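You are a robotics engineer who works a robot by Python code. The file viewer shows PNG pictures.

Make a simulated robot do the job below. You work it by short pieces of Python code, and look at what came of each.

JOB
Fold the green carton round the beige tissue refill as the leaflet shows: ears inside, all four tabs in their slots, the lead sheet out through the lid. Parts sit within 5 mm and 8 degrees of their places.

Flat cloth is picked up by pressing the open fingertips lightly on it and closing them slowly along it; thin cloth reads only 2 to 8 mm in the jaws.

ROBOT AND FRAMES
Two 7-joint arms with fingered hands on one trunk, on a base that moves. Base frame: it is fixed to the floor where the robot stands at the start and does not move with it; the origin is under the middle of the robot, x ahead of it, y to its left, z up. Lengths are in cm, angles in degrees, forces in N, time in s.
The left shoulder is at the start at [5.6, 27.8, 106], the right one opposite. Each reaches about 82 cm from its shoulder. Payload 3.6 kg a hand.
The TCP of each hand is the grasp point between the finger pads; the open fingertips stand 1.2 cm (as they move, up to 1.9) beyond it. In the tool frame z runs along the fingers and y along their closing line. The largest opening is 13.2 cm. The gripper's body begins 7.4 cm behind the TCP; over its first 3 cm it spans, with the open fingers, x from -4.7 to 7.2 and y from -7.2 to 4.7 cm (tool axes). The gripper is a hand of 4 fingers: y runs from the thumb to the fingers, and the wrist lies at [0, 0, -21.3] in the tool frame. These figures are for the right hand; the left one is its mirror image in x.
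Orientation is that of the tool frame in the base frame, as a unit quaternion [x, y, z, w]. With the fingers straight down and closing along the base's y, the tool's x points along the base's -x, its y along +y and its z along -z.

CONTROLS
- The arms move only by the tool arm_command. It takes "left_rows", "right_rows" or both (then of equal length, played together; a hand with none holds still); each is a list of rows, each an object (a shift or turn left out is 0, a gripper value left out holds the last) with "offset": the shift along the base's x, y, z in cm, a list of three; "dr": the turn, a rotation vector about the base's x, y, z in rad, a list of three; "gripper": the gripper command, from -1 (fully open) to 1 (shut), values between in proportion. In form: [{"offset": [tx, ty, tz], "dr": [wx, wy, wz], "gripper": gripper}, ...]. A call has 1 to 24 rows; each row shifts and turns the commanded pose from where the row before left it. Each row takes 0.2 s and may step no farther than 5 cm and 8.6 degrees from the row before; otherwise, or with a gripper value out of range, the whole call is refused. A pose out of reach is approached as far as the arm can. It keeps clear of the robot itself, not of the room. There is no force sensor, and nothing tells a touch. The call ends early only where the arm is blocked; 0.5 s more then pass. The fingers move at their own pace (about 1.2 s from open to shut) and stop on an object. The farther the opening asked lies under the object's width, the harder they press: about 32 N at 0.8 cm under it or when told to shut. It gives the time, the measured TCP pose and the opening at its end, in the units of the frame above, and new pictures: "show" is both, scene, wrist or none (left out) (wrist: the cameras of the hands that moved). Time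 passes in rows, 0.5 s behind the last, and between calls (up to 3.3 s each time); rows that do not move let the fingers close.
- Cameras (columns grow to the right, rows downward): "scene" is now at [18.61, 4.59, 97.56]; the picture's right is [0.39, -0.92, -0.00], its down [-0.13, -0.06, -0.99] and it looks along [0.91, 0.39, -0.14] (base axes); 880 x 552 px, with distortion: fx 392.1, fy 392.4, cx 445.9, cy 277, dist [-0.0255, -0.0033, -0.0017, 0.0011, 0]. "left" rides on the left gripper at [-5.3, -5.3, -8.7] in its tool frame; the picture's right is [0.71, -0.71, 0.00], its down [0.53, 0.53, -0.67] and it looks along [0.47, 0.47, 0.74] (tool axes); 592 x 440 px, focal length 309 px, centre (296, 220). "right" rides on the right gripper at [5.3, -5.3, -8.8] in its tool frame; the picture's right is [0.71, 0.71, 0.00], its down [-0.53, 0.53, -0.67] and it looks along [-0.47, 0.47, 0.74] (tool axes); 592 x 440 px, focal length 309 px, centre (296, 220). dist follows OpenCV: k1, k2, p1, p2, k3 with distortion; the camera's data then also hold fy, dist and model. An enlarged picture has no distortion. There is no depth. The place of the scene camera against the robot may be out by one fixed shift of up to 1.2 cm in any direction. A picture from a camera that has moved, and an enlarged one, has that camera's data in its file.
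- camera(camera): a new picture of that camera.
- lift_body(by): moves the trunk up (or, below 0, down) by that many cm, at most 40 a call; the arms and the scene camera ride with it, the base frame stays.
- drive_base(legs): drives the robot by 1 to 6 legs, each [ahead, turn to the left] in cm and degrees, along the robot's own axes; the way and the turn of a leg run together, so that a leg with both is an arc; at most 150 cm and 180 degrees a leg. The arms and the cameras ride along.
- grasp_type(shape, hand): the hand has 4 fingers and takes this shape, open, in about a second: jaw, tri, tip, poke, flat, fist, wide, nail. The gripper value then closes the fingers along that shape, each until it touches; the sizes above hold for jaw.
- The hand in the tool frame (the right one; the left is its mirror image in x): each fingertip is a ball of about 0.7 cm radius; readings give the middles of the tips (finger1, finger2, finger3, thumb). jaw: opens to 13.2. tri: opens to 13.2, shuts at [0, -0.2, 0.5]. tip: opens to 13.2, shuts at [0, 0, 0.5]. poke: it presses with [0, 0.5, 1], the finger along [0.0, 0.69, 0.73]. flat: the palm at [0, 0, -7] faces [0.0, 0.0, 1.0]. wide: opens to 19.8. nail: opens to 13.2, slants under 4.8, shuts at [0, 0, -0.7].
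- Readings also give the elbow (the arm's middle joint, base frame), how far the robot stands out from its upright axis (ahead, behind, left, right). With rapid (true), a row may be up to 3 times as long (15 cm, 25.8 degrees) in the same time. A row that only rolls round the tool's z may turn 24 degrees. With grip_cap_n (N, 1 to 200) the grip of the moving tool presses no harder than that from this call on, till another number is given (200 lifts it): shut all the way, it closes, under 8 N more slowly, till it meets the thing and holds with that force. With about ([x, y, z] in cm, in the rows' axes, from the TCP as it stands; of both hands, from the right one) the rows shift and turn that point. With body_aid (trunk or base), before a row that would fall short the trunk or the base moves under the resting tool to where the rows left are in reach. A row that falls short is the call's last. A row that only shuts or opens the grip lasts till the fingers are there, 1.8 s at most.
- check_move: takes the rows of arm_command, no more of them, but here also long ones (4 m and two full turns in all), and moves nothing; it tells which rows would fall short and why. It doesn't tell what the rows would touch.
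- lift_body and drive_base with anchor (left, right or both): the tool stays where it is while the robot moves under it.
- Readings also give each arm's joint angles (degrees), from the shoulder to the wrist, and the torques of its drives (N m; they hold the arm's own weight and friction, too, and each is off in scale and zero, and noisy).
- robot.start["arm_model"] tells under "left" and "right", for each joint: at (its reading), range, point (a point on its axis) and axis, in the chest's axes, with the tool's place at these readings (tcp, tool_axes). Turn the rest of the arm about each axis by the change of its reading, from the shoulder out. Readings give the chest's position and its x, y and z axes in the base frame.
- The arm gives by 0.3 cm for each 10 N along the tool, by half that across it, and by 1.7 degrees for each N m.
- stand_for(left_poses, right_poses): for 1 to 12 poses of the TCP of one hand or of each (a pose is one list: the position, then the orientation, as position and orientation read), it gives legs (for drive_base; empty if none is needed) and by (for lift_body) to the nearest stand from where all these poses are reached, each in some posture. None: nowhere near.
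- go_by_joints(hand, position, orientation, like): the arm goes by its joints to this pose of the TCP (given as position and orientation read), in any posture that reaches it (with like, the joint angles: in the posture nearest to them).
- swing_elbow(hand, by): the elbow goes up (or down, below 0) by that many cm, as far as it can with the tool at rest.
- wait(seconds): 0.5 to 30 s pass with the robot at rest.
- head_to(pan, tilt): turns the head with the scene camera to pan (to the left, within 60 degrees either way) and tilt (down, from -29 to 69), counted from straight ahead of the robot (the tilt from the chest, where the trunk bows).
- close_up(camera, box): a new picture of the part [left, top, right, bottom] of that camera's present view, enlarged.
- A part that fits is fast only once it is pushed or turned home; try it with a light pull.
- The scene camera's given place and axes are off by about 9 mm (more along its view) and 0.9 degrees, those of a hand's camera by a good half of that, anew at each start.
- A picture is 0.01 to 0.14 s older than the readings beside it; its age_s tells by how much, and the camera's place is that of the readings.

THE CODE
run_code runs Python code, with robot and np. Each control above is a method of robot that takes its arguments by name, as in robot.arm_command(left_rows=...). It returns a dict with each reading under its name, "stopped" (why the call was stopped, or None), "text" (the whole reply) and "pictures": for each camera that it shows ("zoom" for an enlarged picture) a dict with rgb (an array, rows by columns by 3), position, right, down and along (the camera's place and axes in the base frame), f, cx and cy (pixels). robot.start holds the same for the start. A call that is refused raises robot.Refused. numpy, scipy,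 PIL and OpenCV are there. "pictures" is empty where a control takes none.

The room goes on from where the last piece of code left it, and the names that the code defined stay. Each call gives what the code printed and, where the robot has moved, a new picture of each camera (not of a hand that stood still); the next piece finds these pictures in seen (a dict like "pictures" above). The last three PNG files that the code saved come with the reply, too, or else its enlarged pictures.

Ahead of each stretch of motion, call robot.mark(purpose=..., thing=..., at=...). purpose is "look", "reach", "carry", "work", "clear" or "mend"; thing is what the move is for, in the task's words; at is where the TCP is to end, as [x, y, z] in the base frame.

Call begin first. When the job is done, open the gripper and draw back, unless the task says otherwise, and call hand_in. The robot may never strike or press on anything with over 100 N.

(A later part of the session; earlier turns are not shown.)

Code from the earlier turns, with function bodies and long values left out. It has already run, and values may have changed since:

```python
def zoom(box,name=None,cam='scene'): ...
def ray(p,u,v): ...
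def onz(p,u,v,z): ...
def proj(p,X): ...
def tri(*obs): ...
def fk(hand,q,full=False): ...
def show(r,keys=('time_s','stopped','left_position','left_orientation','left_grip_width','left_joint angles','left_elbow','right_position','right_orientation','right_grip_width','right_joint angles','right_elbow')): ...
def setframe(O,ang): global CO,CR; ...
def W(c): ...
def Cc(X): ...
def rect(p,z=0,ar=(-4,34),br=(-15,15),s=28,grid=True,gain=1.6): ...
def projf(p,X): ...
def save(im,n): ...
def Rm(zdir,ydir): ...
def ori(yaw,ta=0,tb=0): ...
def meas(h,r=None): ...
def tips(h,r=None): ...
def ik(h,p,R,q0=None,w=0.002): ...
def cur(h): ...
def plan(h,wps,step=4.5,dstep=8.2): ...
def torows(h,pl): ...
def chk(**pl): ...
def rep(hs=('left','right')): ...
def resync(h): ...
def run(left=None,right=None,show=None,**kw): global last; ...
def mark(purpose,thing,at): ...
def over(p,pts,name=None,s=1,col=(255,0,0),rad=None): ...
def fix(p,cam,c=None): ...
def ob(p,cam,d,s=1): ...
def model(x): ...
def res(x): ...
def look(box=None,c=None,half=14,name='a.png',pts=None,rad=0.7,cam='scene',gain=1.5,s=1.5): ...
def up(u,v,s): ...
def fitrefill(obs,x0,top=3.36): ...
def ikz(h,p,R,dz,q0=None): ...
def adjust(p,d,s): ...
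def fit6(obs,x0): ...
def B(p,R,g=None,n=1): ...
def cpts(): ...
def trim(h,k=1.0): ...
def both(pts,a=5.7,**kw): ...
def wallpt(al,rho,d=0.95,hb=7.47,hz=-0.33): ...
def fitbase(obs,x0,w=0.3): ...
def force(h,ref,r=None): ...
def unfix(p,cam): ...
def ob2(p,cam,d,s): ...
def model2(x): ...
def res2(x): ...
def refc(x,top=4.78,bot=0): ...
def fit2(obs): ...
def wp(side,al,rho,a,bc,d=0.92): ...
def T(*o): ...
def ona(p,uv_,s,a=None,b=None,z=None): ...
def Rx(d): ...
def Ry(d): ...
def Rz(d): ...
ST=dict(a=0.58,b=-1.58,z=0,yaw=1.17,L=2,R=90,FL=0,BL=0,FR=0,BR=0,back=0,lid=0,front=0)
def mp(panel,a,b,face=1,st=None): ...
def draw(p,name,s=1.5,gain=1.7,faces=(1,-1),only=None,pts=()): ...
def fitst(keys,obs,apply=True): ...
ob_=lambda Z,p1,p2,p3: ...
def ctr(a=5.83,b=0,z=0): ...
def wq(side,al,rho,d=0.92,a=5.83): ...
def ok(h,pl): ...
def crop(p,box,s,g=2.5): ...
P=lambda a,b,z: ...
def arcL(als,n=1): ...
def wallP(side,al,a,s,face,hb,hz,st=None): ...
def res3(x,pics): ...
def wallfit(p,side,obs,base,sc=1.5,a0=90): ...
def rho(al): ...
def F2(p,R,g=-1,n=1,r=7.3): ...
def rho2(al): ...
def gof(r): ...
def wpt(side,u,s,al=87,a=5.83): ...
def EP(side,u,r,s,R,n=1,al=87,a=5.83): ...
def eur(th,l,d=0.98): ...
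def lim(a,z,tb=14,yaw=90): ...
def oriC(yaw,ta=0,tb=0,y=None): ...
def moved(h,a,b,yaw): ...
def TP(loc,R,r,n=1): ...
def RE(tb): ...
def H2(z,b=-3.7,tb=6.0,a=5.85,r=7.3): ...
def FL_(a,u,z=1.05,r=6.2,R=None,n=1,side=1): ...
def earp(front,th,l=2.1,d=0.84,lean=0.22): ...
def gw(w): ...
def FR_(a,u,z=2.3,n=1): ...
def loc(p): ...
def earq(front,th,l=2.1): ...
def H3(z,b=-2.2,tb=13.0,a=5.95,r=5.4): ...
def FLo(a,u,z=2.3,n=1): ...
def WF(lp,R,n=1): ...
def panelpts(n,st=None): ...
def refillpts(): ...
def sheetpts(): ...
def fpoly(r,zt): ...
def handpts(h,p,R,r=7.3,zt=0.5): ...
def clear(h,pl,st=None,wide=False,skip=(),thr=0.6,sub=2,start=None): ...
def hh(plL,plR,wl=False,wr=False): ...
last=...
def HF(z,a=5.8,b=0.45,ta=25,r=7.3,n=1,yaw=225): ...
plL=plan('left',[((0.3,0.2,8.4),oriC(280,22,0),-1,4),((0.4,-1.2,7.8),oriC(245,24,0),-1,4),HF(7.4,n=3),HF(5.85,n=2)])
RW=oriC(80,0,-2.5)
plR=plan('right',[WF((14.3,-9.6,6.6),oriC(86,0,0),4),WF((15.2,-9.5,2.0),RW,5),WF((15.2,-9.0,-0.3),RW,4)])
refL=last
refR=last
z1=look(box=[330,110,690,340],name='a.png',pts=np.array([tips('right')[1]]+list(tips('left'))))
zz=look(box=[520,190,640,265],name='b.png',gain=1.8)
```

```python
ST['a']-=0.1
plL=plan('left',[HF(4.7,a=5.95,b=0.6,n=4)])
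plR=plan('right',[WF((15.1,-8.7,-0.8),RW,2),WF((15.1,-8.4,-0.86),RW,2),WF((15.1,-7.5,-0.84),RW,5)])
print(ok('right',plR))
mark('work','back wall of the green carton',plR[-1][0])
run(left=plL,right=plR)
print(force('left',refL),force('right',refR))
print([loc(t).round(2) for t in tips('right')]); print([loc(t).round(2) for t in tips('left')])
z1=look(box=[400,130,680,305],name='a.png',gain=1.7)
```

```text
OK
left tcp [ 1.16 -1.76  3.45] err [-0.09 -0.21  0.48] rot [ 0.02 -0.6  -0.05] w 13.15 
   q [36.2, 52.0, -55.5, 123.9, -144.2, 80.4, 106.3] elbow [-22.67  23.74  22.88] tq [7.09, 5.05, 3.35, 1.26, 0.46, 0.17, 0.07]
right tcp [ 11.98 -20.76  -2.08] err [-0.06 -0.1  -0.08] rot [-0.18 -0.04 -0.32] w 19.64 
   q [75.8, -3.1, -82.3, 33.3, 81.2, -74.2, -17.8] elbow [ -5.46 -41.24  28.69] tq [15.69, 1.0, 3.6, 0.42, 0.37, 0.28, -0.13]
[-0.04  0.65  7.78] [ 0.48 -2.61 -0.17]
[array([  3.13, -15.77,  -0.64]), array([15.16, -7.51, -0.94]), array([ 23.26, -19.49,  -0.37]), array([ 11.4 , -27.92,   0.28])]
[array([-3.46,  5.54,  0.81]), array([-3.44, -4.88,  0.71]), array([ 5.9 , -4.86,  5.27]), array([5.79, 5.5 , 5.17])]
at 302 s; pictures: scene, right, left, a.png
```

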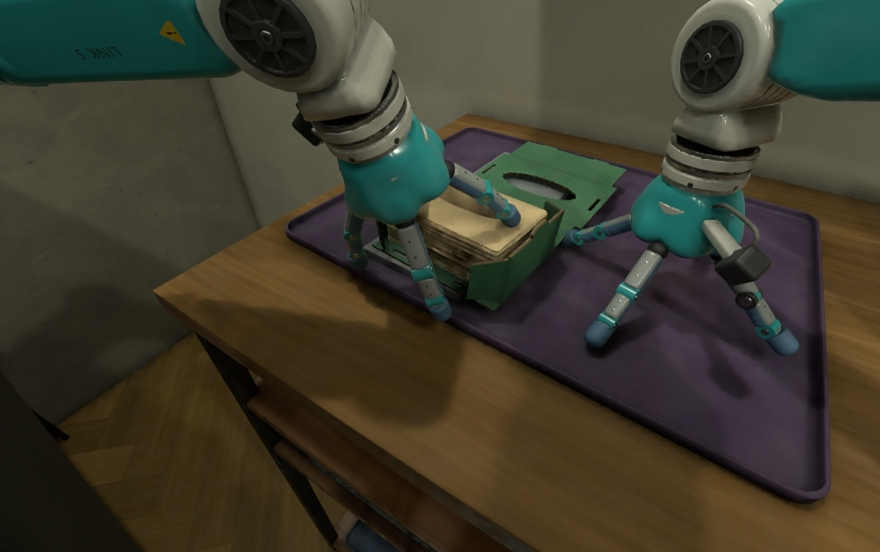

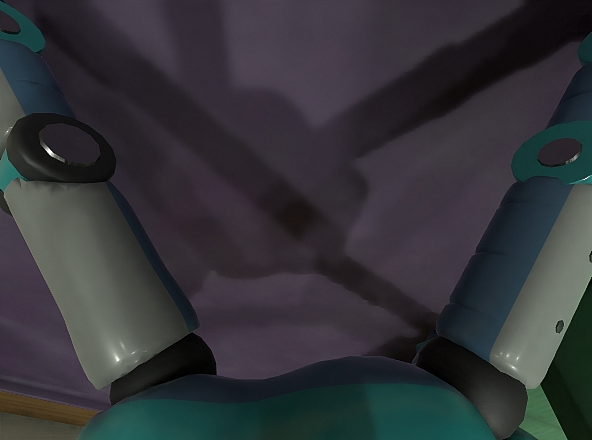

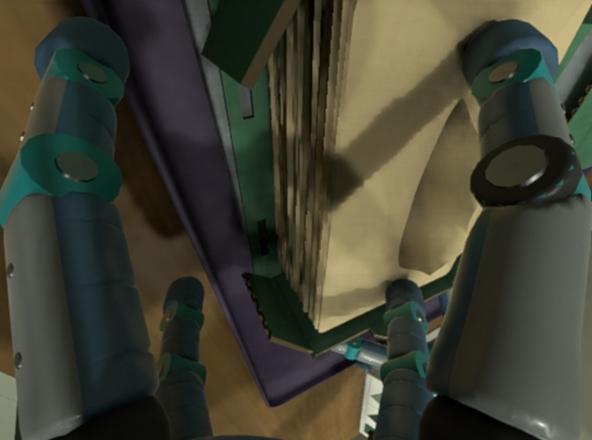

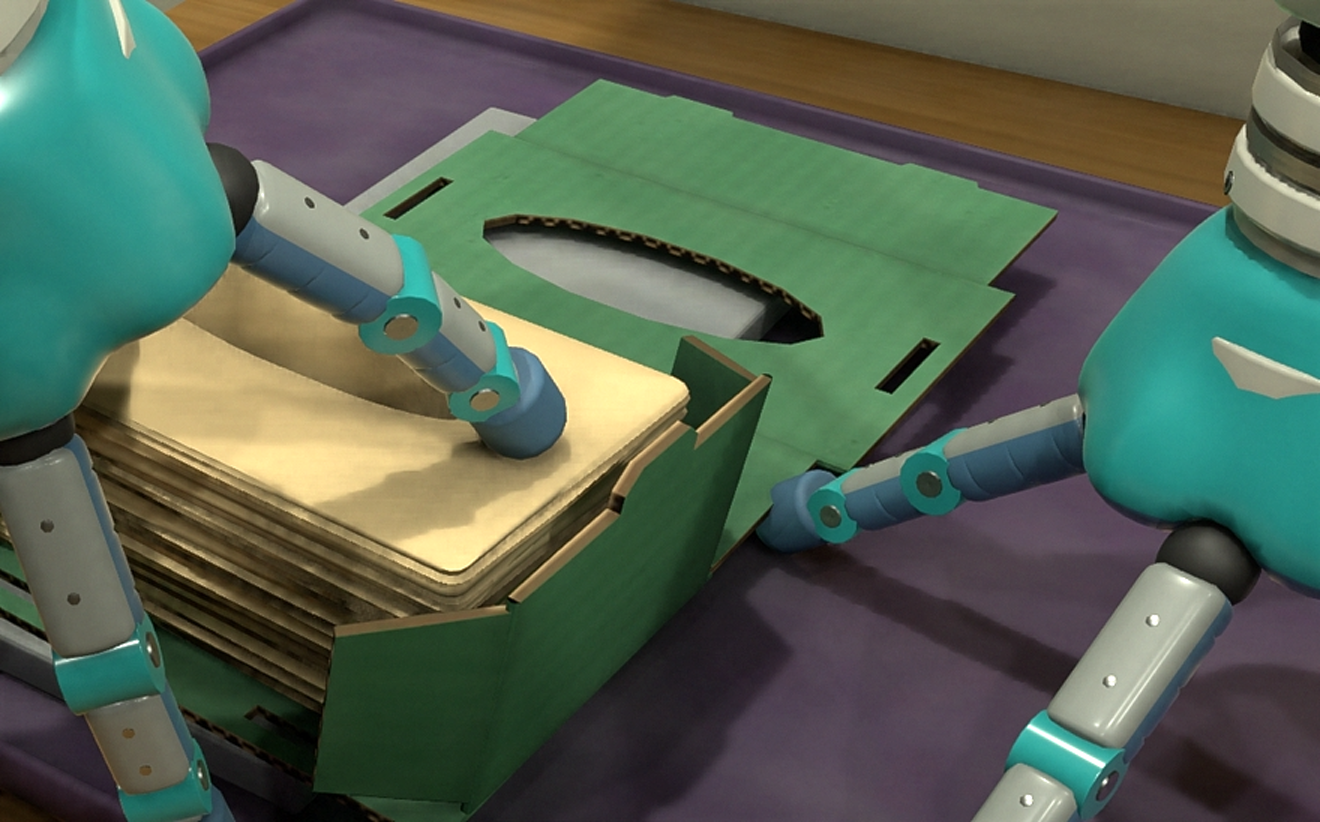

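```python
def BP(be,e,dn,rho=4.0,yaw=80,n=1,tb=-2.5):
    t=np.radians(be); return WF((11+rho*np.cos(t)+dn*np.sin(t),-7.6+e,-0.14+rho*np.sin(t)-dn*np.cos(t)-0.2),oriC(yaw,0,tb),n)
plL=plan('left',[HF(4.1,a=5.95,b=0.6,ta=23.5,n=3)])
plR=plan('right',[(None,None,None,1),BP(10,0.15,1.05,n=2),BP(18,0.25,1.12,n=2),BP(27,0.35,1.18,yaw=81,n=2),BP(36,0.45,1.2,yaw=82,n=2),BP(45,0.55,1.2,yaw=83,n=2)])
print(ok('right',plR))
mark('work','back wall of the green carton',plR[-1][0])
run(left=plL,right=plR)
print(force('left',refL),force('right',refR))
print([loc(t).round(2) for t in tips('right')]); print([loc(t).round(2) for t in tips('left')])
z1=look(box=[360,90,700,320],name='a.png',gain=1.7)
```

```text
OK
left tcp [ 1.27 -1.76  3.41] err [ 0.07 -0.22  0.91] rot [-0.12 -1.86  0.26] w 13.14 
   q [36.3, 51.9, -55.3, 123.5, -143.8, 80.5, 106.2] elbow [-22.73  23.7   22.73] tq [3.47, 4.18, 0.01, -0.02, 1.6, 0.43, -0.06]
right tcp [ 12.05 -20.58   0.32] err [-0.12 -0.27 -0.16] rot [-1.5   0.16 -0.89] w 19.63 
   q [78.2, -2.4, -81.4, 35.0, 81.5, -77.7, -19.1] elbow [ -4.99 -41.21  29.84] tq [18.6, 0.71, 5.13, 1.6, 0.85, 0.8, -0.27]
[ 1.22  2.03 17.55] [ 1.06 -6.12 -5.61]
[array([  2.99, -15.99,   1.89]), array([14.72, -7.15,  1.45]), array([ 23.56, -18.84,   1.97]), array([ 11.9 , -27.74,   2.92])]
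[array([-3.39,  5.51,  0.79]), array([-3.3 , -4.9 ,  0.69]), array([ 6.06, -4.83,  5.21]), array([5.89, 5.53, 5.11])]
at 304 s; pictures: scene, right, a.png
```

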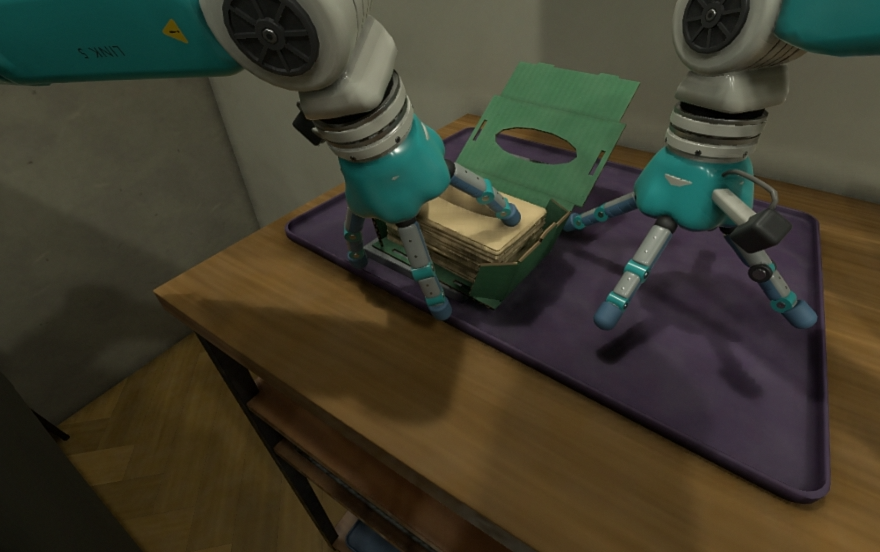

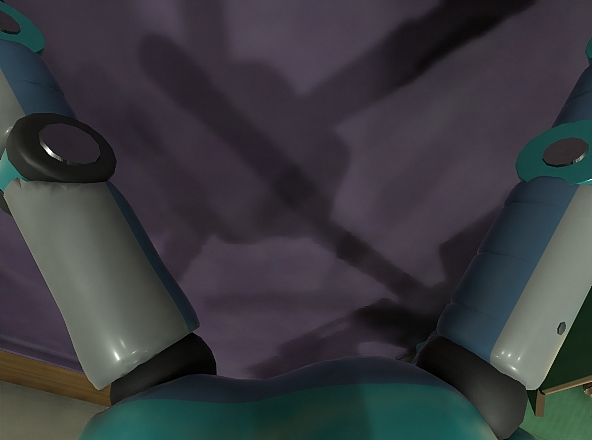

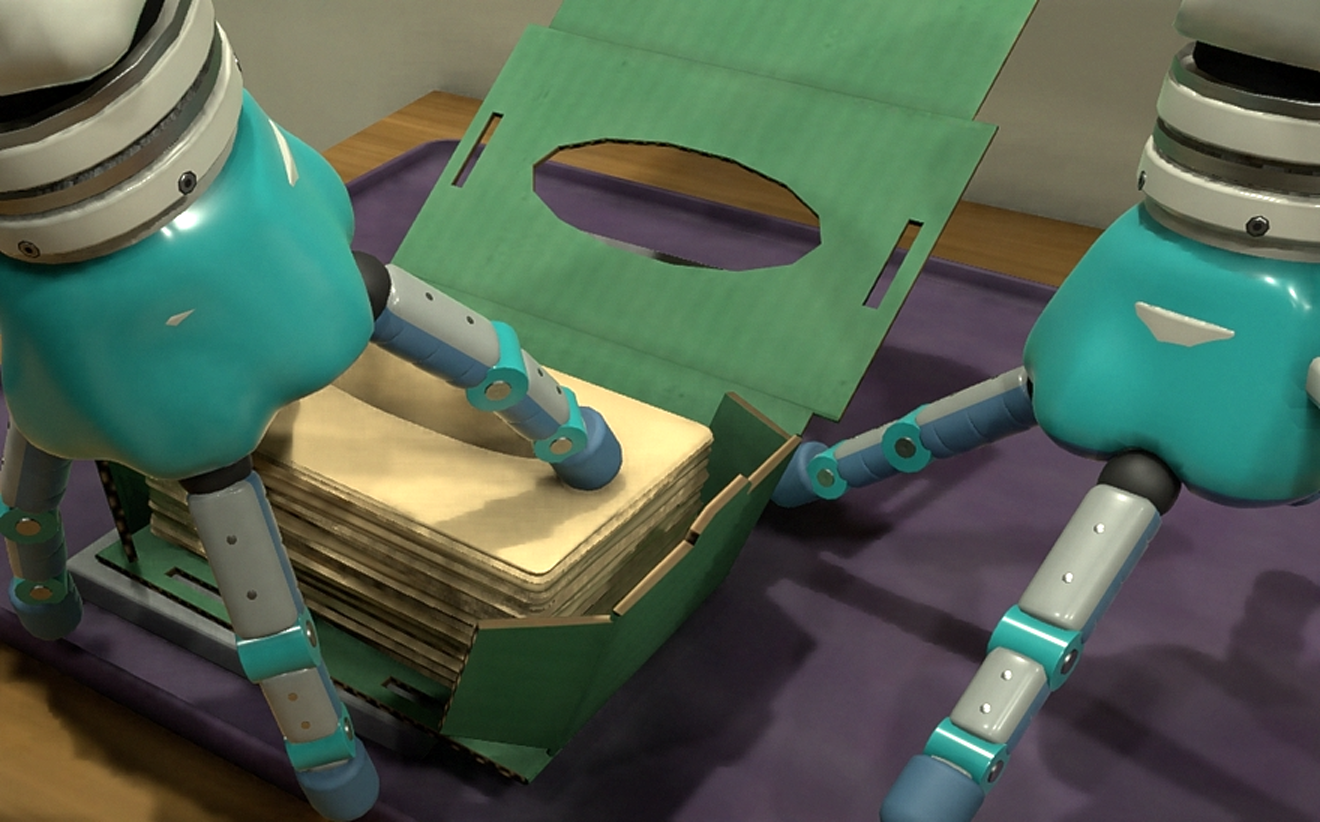

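```python
obs=[(z1,('lid',26.96,-8.32,1),(997,126),1.5),(z1,('lid',26.96,8.32,1),(527,26),1.5),(z1,('lid',16.46,-8.32,1),(838,419),1.5),
(z1,('lid',20.3,-7.39,1),(863,305),1.5),(z1,('lid',23.35,-7.8,1),(923,223),1.5),(z1,('lid',20.3,7.39,1),(461,187),1.5),
(z1,('base',0,-7.6,1),(528,778),1.5),(z1,('base',0,7.6,1),(97,556),1.5),
(z1,('R',0.96,-12.9,-1),(622,615),1.5),(z1,('R',10.69,-12.9,-1),(801,440),1.5),(z1,('BR',13.6,-12.06,1),(728,394),1.5),(z1,('FR',-1.9,-12.06,-1),(478,628),1.5)]
ST['back']=38
fitst(['a','b','yaw','back','lid','R','BR','FR'],obs)
zl=look(box=[0,0,592,440],cam='left',name='b.png',gain=1.6); draw(zl,'b.png',faces=(1,))
```

```text
res [-1.8  0.5  1.3 -0.3 -1.8  1.5  0.9 -1.1  0.3 -0.6 -0.2 -0.2  1.5 -0.9
  1.3 -0.5 -2.4  1.8 -1.   0.3  0.2  1.5  1.9 -0.2]
{'a': 0.27, 'b': -2.1, 'yaw': -2.33, 'back': 38.4, 'lid': -1.14, 'R': 78.19, 'BR': 56.48, 'FR': 52.92}
at 304 s; pictures: b.png
```

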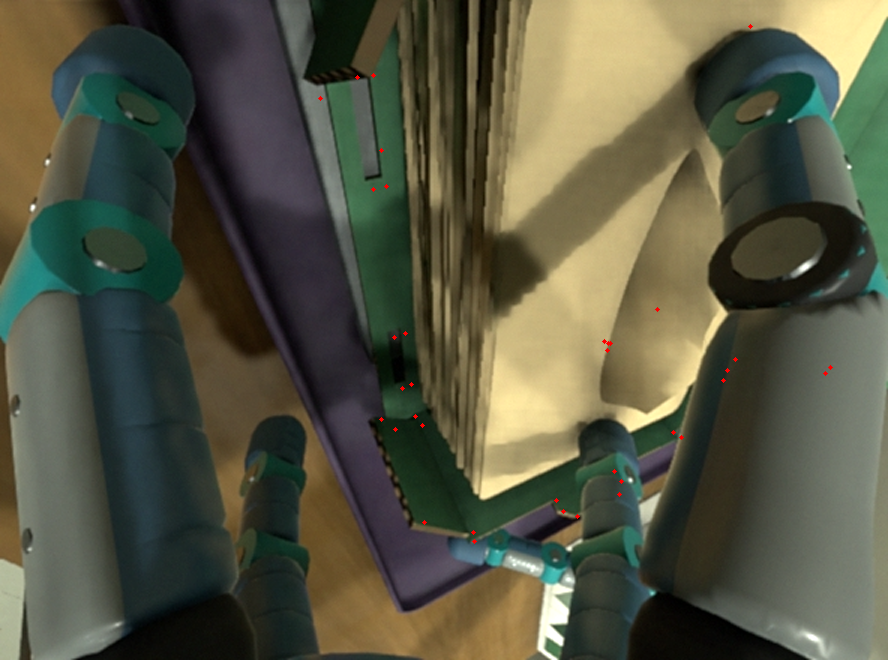

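```python
def ctip(h='right'): p,R=cur(h); return p+R@np.array([0,10.2,-1.6])
print(loc(ctip()),loc(tips('right')[1]))
e0=loc(ctip())[1]+7.6
plR=plan('right',[BP(47,e0-0.05,0.95,yaw=84,n=2),BP(55,e0-0.05,0.92,yaw=87,n=2),BP(63,e0,0.9,yaw=90,n=2),BP(71,e0+0.1,0.88,yaw=93,n=2)])
print(ok('right',plR))
if ok('right',plR)=='OK':
    mark('work','back wall of the green carton',plR[-1][0])
    run(right=plR)
    print(force('left',refL),force('right',refR))
    print([loc(t).round(2) for t in tips('right')]); print([loc(t).round(2) for t in tips('left')])
    z1=look(box=[360,90,700,320],name='a.png',gain=1.7)
```

```text
[14.27 -7.57  1.64] [14.3  -7.67  1.45]
OK
right tcp [ 13.22 -20.66   2.1 ] err [ 0.01 -0.3   0.1 ] rot [-0.87 -0.36 -0.73] w 19.62 
   q [79.7, -1.7, -80.0, 34.3, 81.9, -78.2, -32.8] elbow [ -4.69 -40.9   31.  ] tq [16.33, 0.17, 4.5, 2.41, 1.12, 0.36, -0.33]
[ 1.43  1.03 17.41] [ 3.4  -5.05 -2.73]
[array([  3.25, -18.35,   3.72]), array([13.24, -7.57,  3.34]), array([ 23.96, -17.55,   3.83]), array([ 14.09, -28.36,   4.59])]
[array([-3.31,  5.63,  0.81]), array([-3.62, -4.79,  0.71]), array([ 5.74, -5.04,  5.26]), array([5.96, 5.29, 5.13])]
at 306 s; pictures: scene, right, a.png
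```

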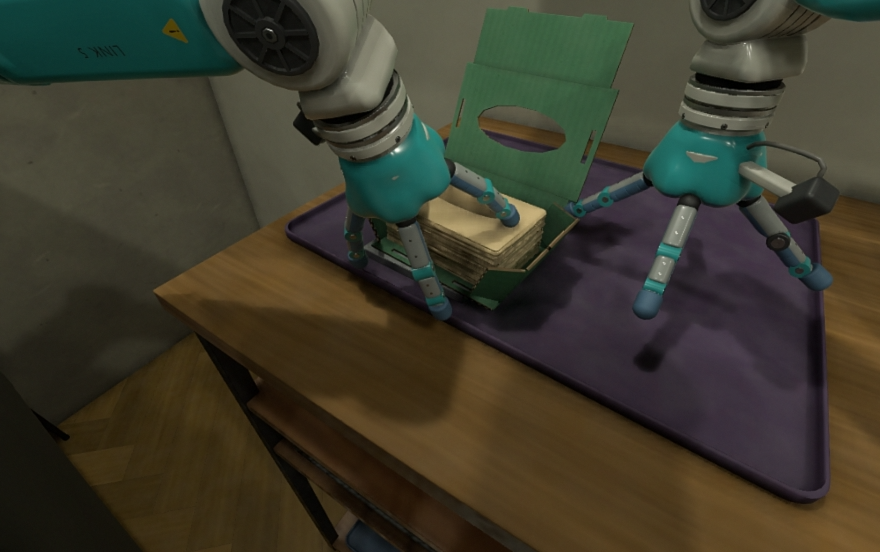

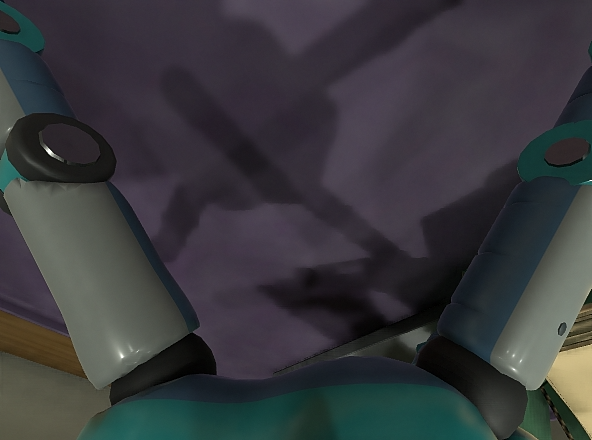

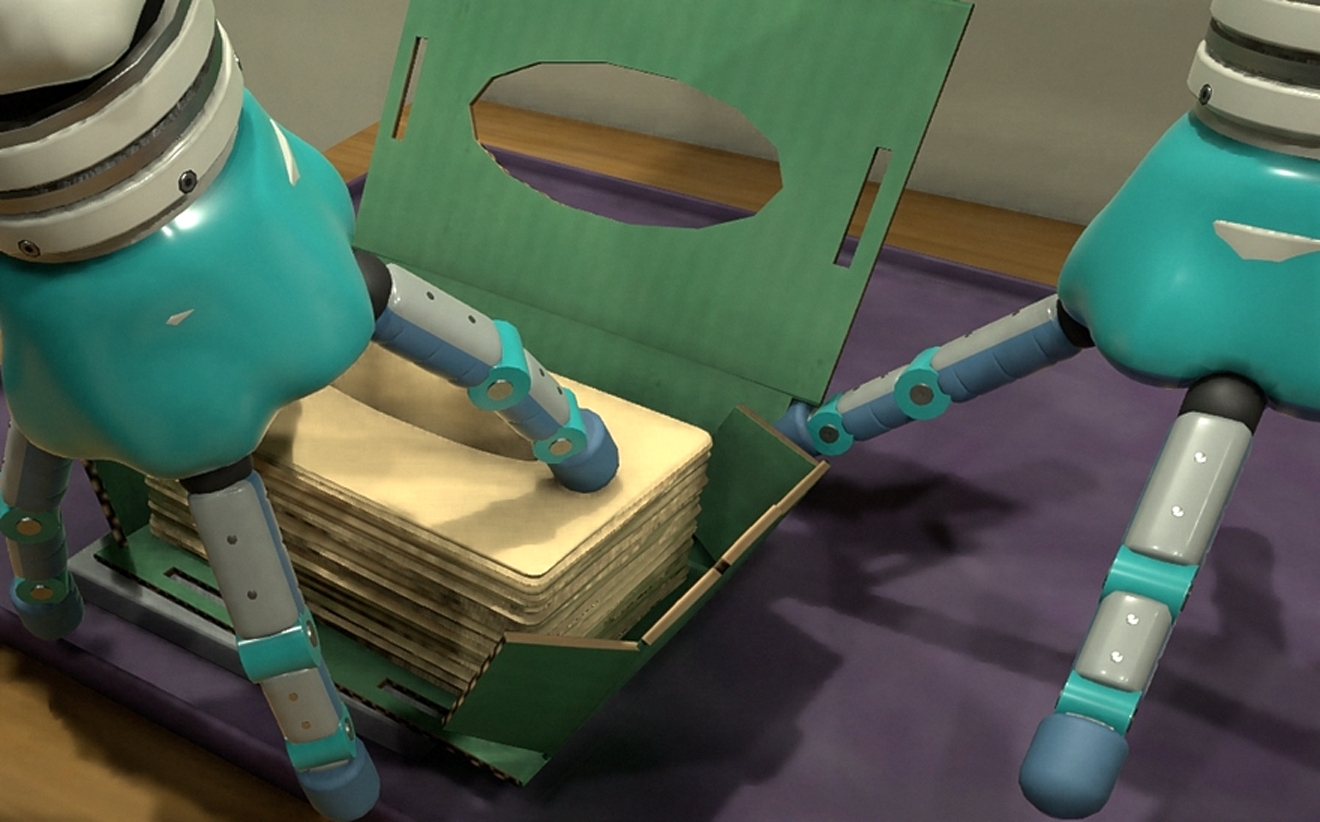

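```python
obs=[(z1,('lid',26.96,-8.32,1),(972,4),1.5),(z1,('lid',16.46,-8.32,1),(821,402),1.5),
(z1,('lid',20.3,-7.39,1),(834,264),1.5),(z1,('lid',23.35,-7.8,1),(891,150),1.5),(z1,('lid',20.3,7.39,1),(404,140),1.5),(z1,('lid',23.35,7.8,1),(416,37),1.5),
(z1,('base',0,-7.6,1),(523,781),1.5),(z1,('base',0,7.6,1),(94,555),1.5),
(z1,('R',0.96,-12.9,-1),(648,646),1.5),(z1,('R',10.69,-12.9,-1),(829,465),1.5),(z1,('BR',13.6,-12.06,1),(740,407),1.5),(z1,('FR',-1.9,-12.06,-1),(505,642),1.5)]
ST['back']=65
fitst(['a','b','yaw','back','lid','R','BR','FR'],obs)
print(loc(ctip()),loc(tips('right')[1]))
zl=look(box=[0,0,592,440],cam='left',name='b.png',gain=1.6); draw(zl,'b.png',faces=(1,))
zz=look(box=[520,170,620,235],name='c.png',gain=2.0)
```

```text
res [-2.8  0.3 -1.3  3.4  2.1 -2.1  1.8 -1.   0.1 -0.3  0.6 -0.4  0.4 -0.7
  1.1  0.6 -1.5  1.5 -1.6  0.3 -0.3 -0.9  1.6 -0.1]
{'a': 0.14, 'b': -2.05, 'yaw': -2.77, 'back': 62.56, 'lid': 6.3, 'R': 67.68, 'BR': 69.73, 'FR': 52.65}
[13.32 -7.42  3.16] [13.42 -7.52  3.34]
at 306 s; pictures: b.png, c.png
```

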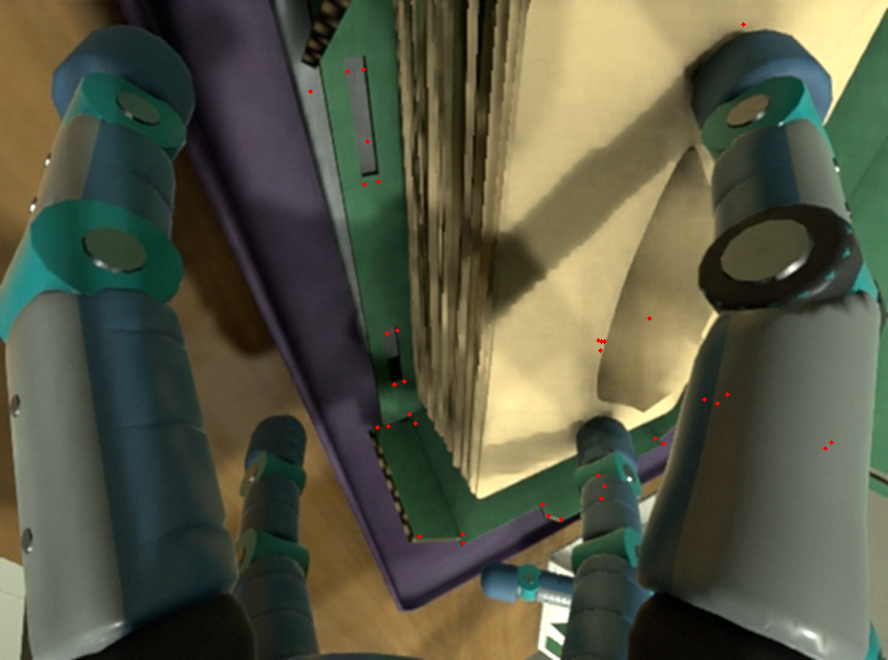

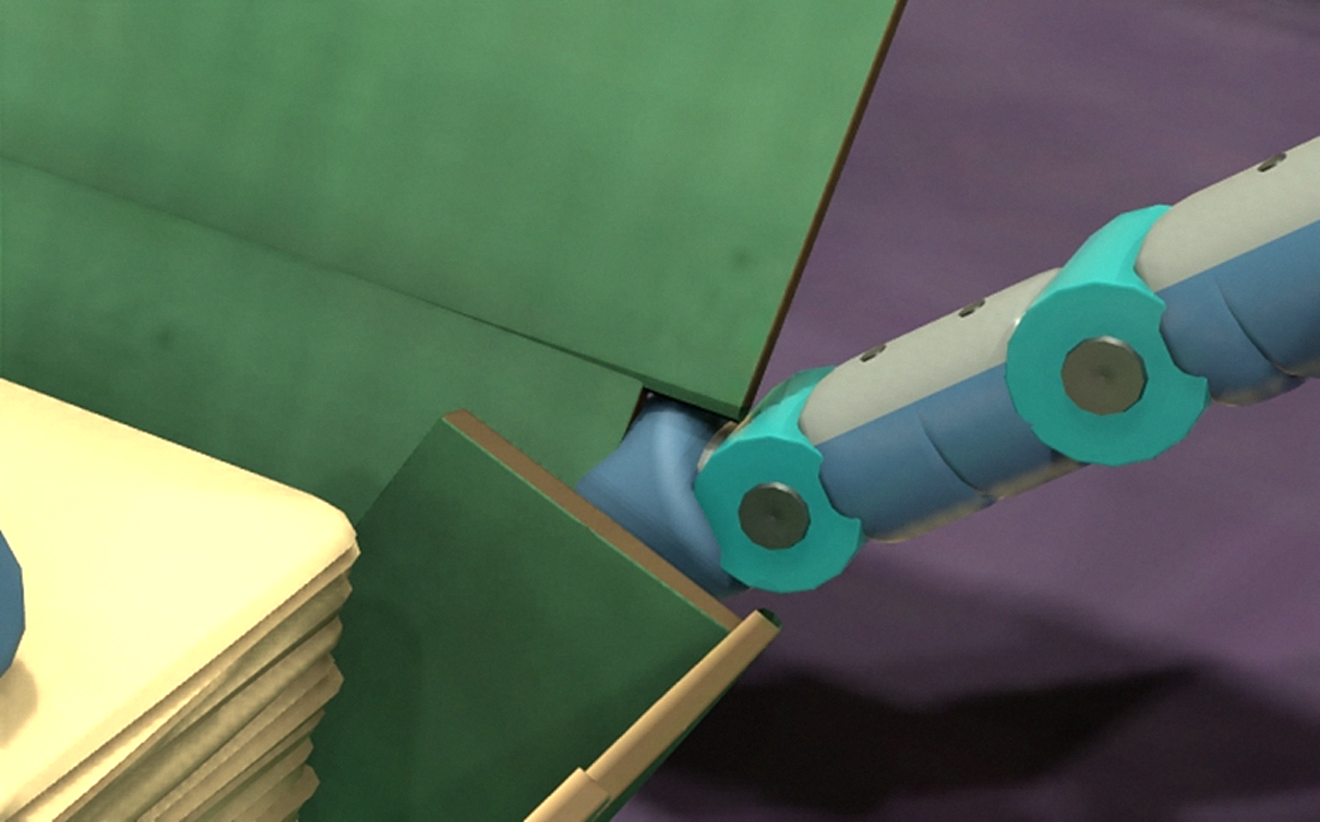

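```python
p,R=meas('right'); t2=tips('right')[1]
fp=[p+R@np.array([0,rr,z]) for (rr,z),rad in fpoly(10.12,-1.5)][:8:2]
draw(zz,'a.png',only=('back','lid','BR','R'),pts=fp,gain=2.0)
zr=look(box=[330,250,592,440],cam='right',name='b.png',gain=2.0); draw(zr,'b.png',only=('back','lid','BR','R'),gain=2.2,pts=[t2])
print([loc(x).round(2) for x in fp]); print(loc(mp('lid',16.46,-8.32,-1)),loc(mp('back',15.3,-7.6,-1)))
print(last['right_fingertips'])
```

```text
[array([13.48, -7.78,  3.  ]), array([13.52, -8.68,  3.86]), array([13.56, -9.58,  4.71]), array([ 13.6 , -10.48,   5.56])]
[13.66 -8.32  4.65] [13.11 -7.6   3.61]
[[10.44, -0.02, -1.66], [0.04, 10.36, -1.85], [-10.28, -0.04, -1.69], [0.0, -10.48, -1.88]]
at 306 s; pictures: a.png, b.png
```

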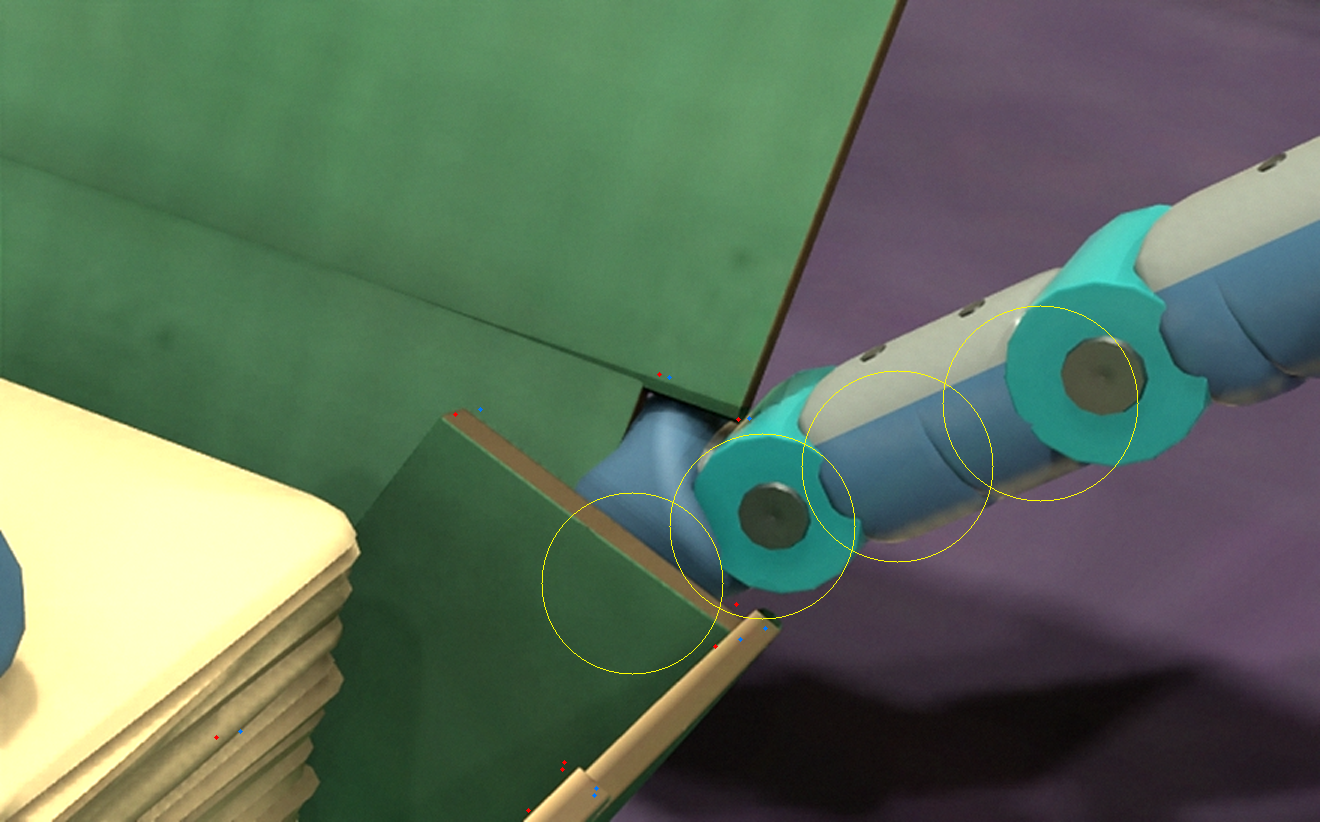

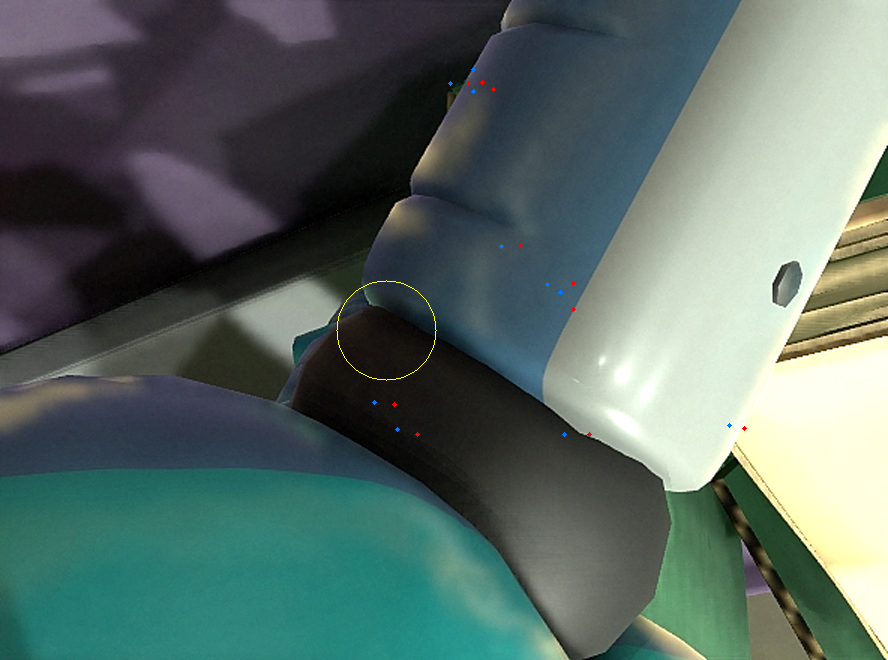

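```python
c0=loc(ctip()); 
def rotb(c,d,de=0):
    t=np.radians(d); x,z=c[0]-11,c[2]+0.14+0.2
    return (11+x*np.cos(t)-z*np.sin(t),c[1]+de,-0.34+x*np.sin(t)+z*np.cos(t))
plR=plan('right',[WF(rotb(c0,8),oriC(96,0,-2.5),2),WF(rotb(c0,16,-0.03),oriC(99,0,-2.5),2),WF(rotb(c0,24,-0.06),oriC(102,0,-2.5),2)])
print(rotb(c0,24),ok('right',plR))
if ok('right',plR)=='OK':
    mark('work','back wall of the green carton',plR[-1][0])
    run(right=plR)
    print(force('left',refL),force('right',refR))
    print([loc(t).round(2) for t in tips('right')]); print([loc(t).round(2) for t in tips('left')])
    z1=look(box=[360,70,700,320],name='a.png',gain=1.7)
```

```text
(np.float64(11.69925258653365), np.float64(-7.419024843403994), np.float64(3.7977097817748144)) OK
right tcp [ 13.11 -20.49   2.7 ] err [ 0.01 -0.28  0.07] rot [-0.8  -0.39 -1.08] w 19.62 
   q [80.9, -1.5, -82.0, 35.0, 84.4, -77.8, -40.3] elbow [ -4.21 -40.81  31.56] tq [15.45, 0.76, 3.92, 1.32, 0.94, -0.17, -0.42]
[ 1.94  1.03 16.9 ] [ 3.89 -2.26 -1.75]
[array([  3.59, -19.7 ,   4.41]), array([11.79, -7.51,  3.96]), array([ 24.12, -15.71,   4.35]), array([ 15.82, -27.96,   5.18])]
[array([-3.21,  5.56,  0.77]), array([-3.49, -4.85,  0.71]), array([ 5.88, -5.07,  5.25]), array([6.07, 5.26, 5.09])]
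at 308 s; pictures: scene, right, a.png
```

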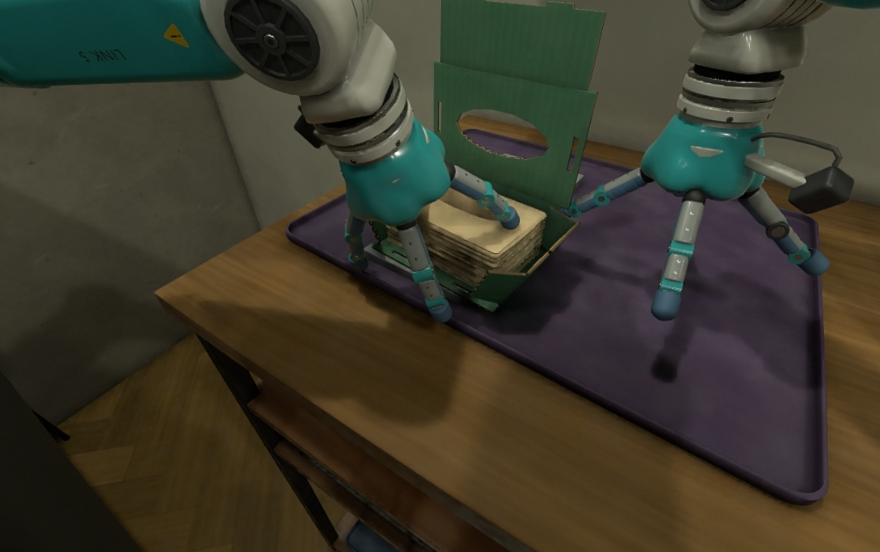

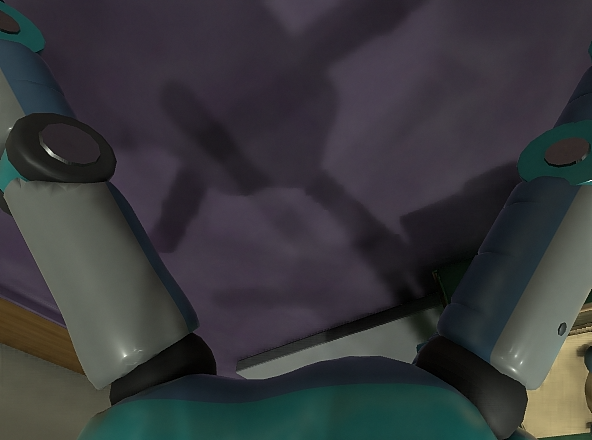

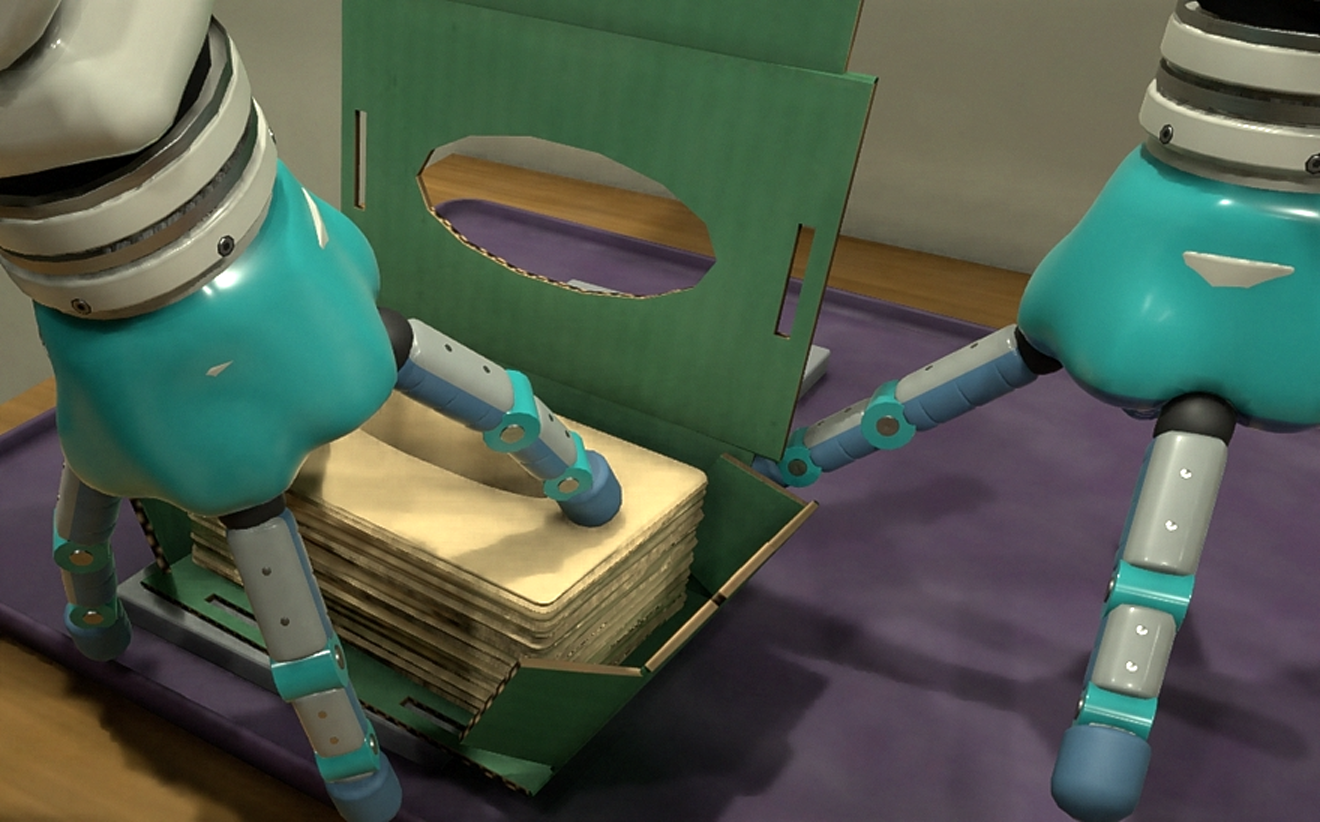

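```python
obs=[(z1,('lid',26.96,-8.32,1),(875,79),1.5),(z1,('lid',16.46,-8.32,1),(781,461),1.5),
(z1,('lid',20.3,-7.39,1),(774,333),1.5),(z1,('lid',23.35,-7.8,1),(815,228),1.5),(z1,('lid',20.3,7.39,1),(366,209),1.5),(z1,('lid',23.35,7.8,1),(355,109),1.5),
(z1,('base',0,-7.6,1),(534,790),1.5),(z1,('base',0,7.6,1),(141,581),1.5),
(z1,('R',0.96,-12.9,-1),(652,672),1.5),(z1,('R',10.69,-12.9,-1),(818,505),1.5),(z1,('BR',13.6,-12.06,1),(721,455),1.5),(z1,('FR',-1.9,-12.06,-1),(521,667),1.5)]
ST['back']=85
fitst(['a','b','yaw','back','lid','R','BR','FR'],obs)
print(loc(ctip()),loc(tips('right')[1]))
zz=look(box=[520,170,620,235],name='c.png',gain=2.0)
zl=look(box=[330,90,470,280],name='b.png',gain=2.2)
```

```text
res [-2.1  0.6 -0.8  1.5  2.5 -1.4  1.2 -2.2 -1.3 -1.2 -0.7 -0.8  0.4  0.4
  2.6  0.7 -2.1  1.1 -0.6  0.1  0.6  0.7  0.8 -0.1]
{'a': 0.16, 'b': -2.07, 'yaw': -3.24, 'back': 87.56, 'lid': 2.23, 'R': 66.82, 'BR': 86.27, 'FR': 51.98}
[11.74 -7.36  3.8 ] [11.83 -7.39  3.96]
at 308 s; pictures: c.png, b.png
```

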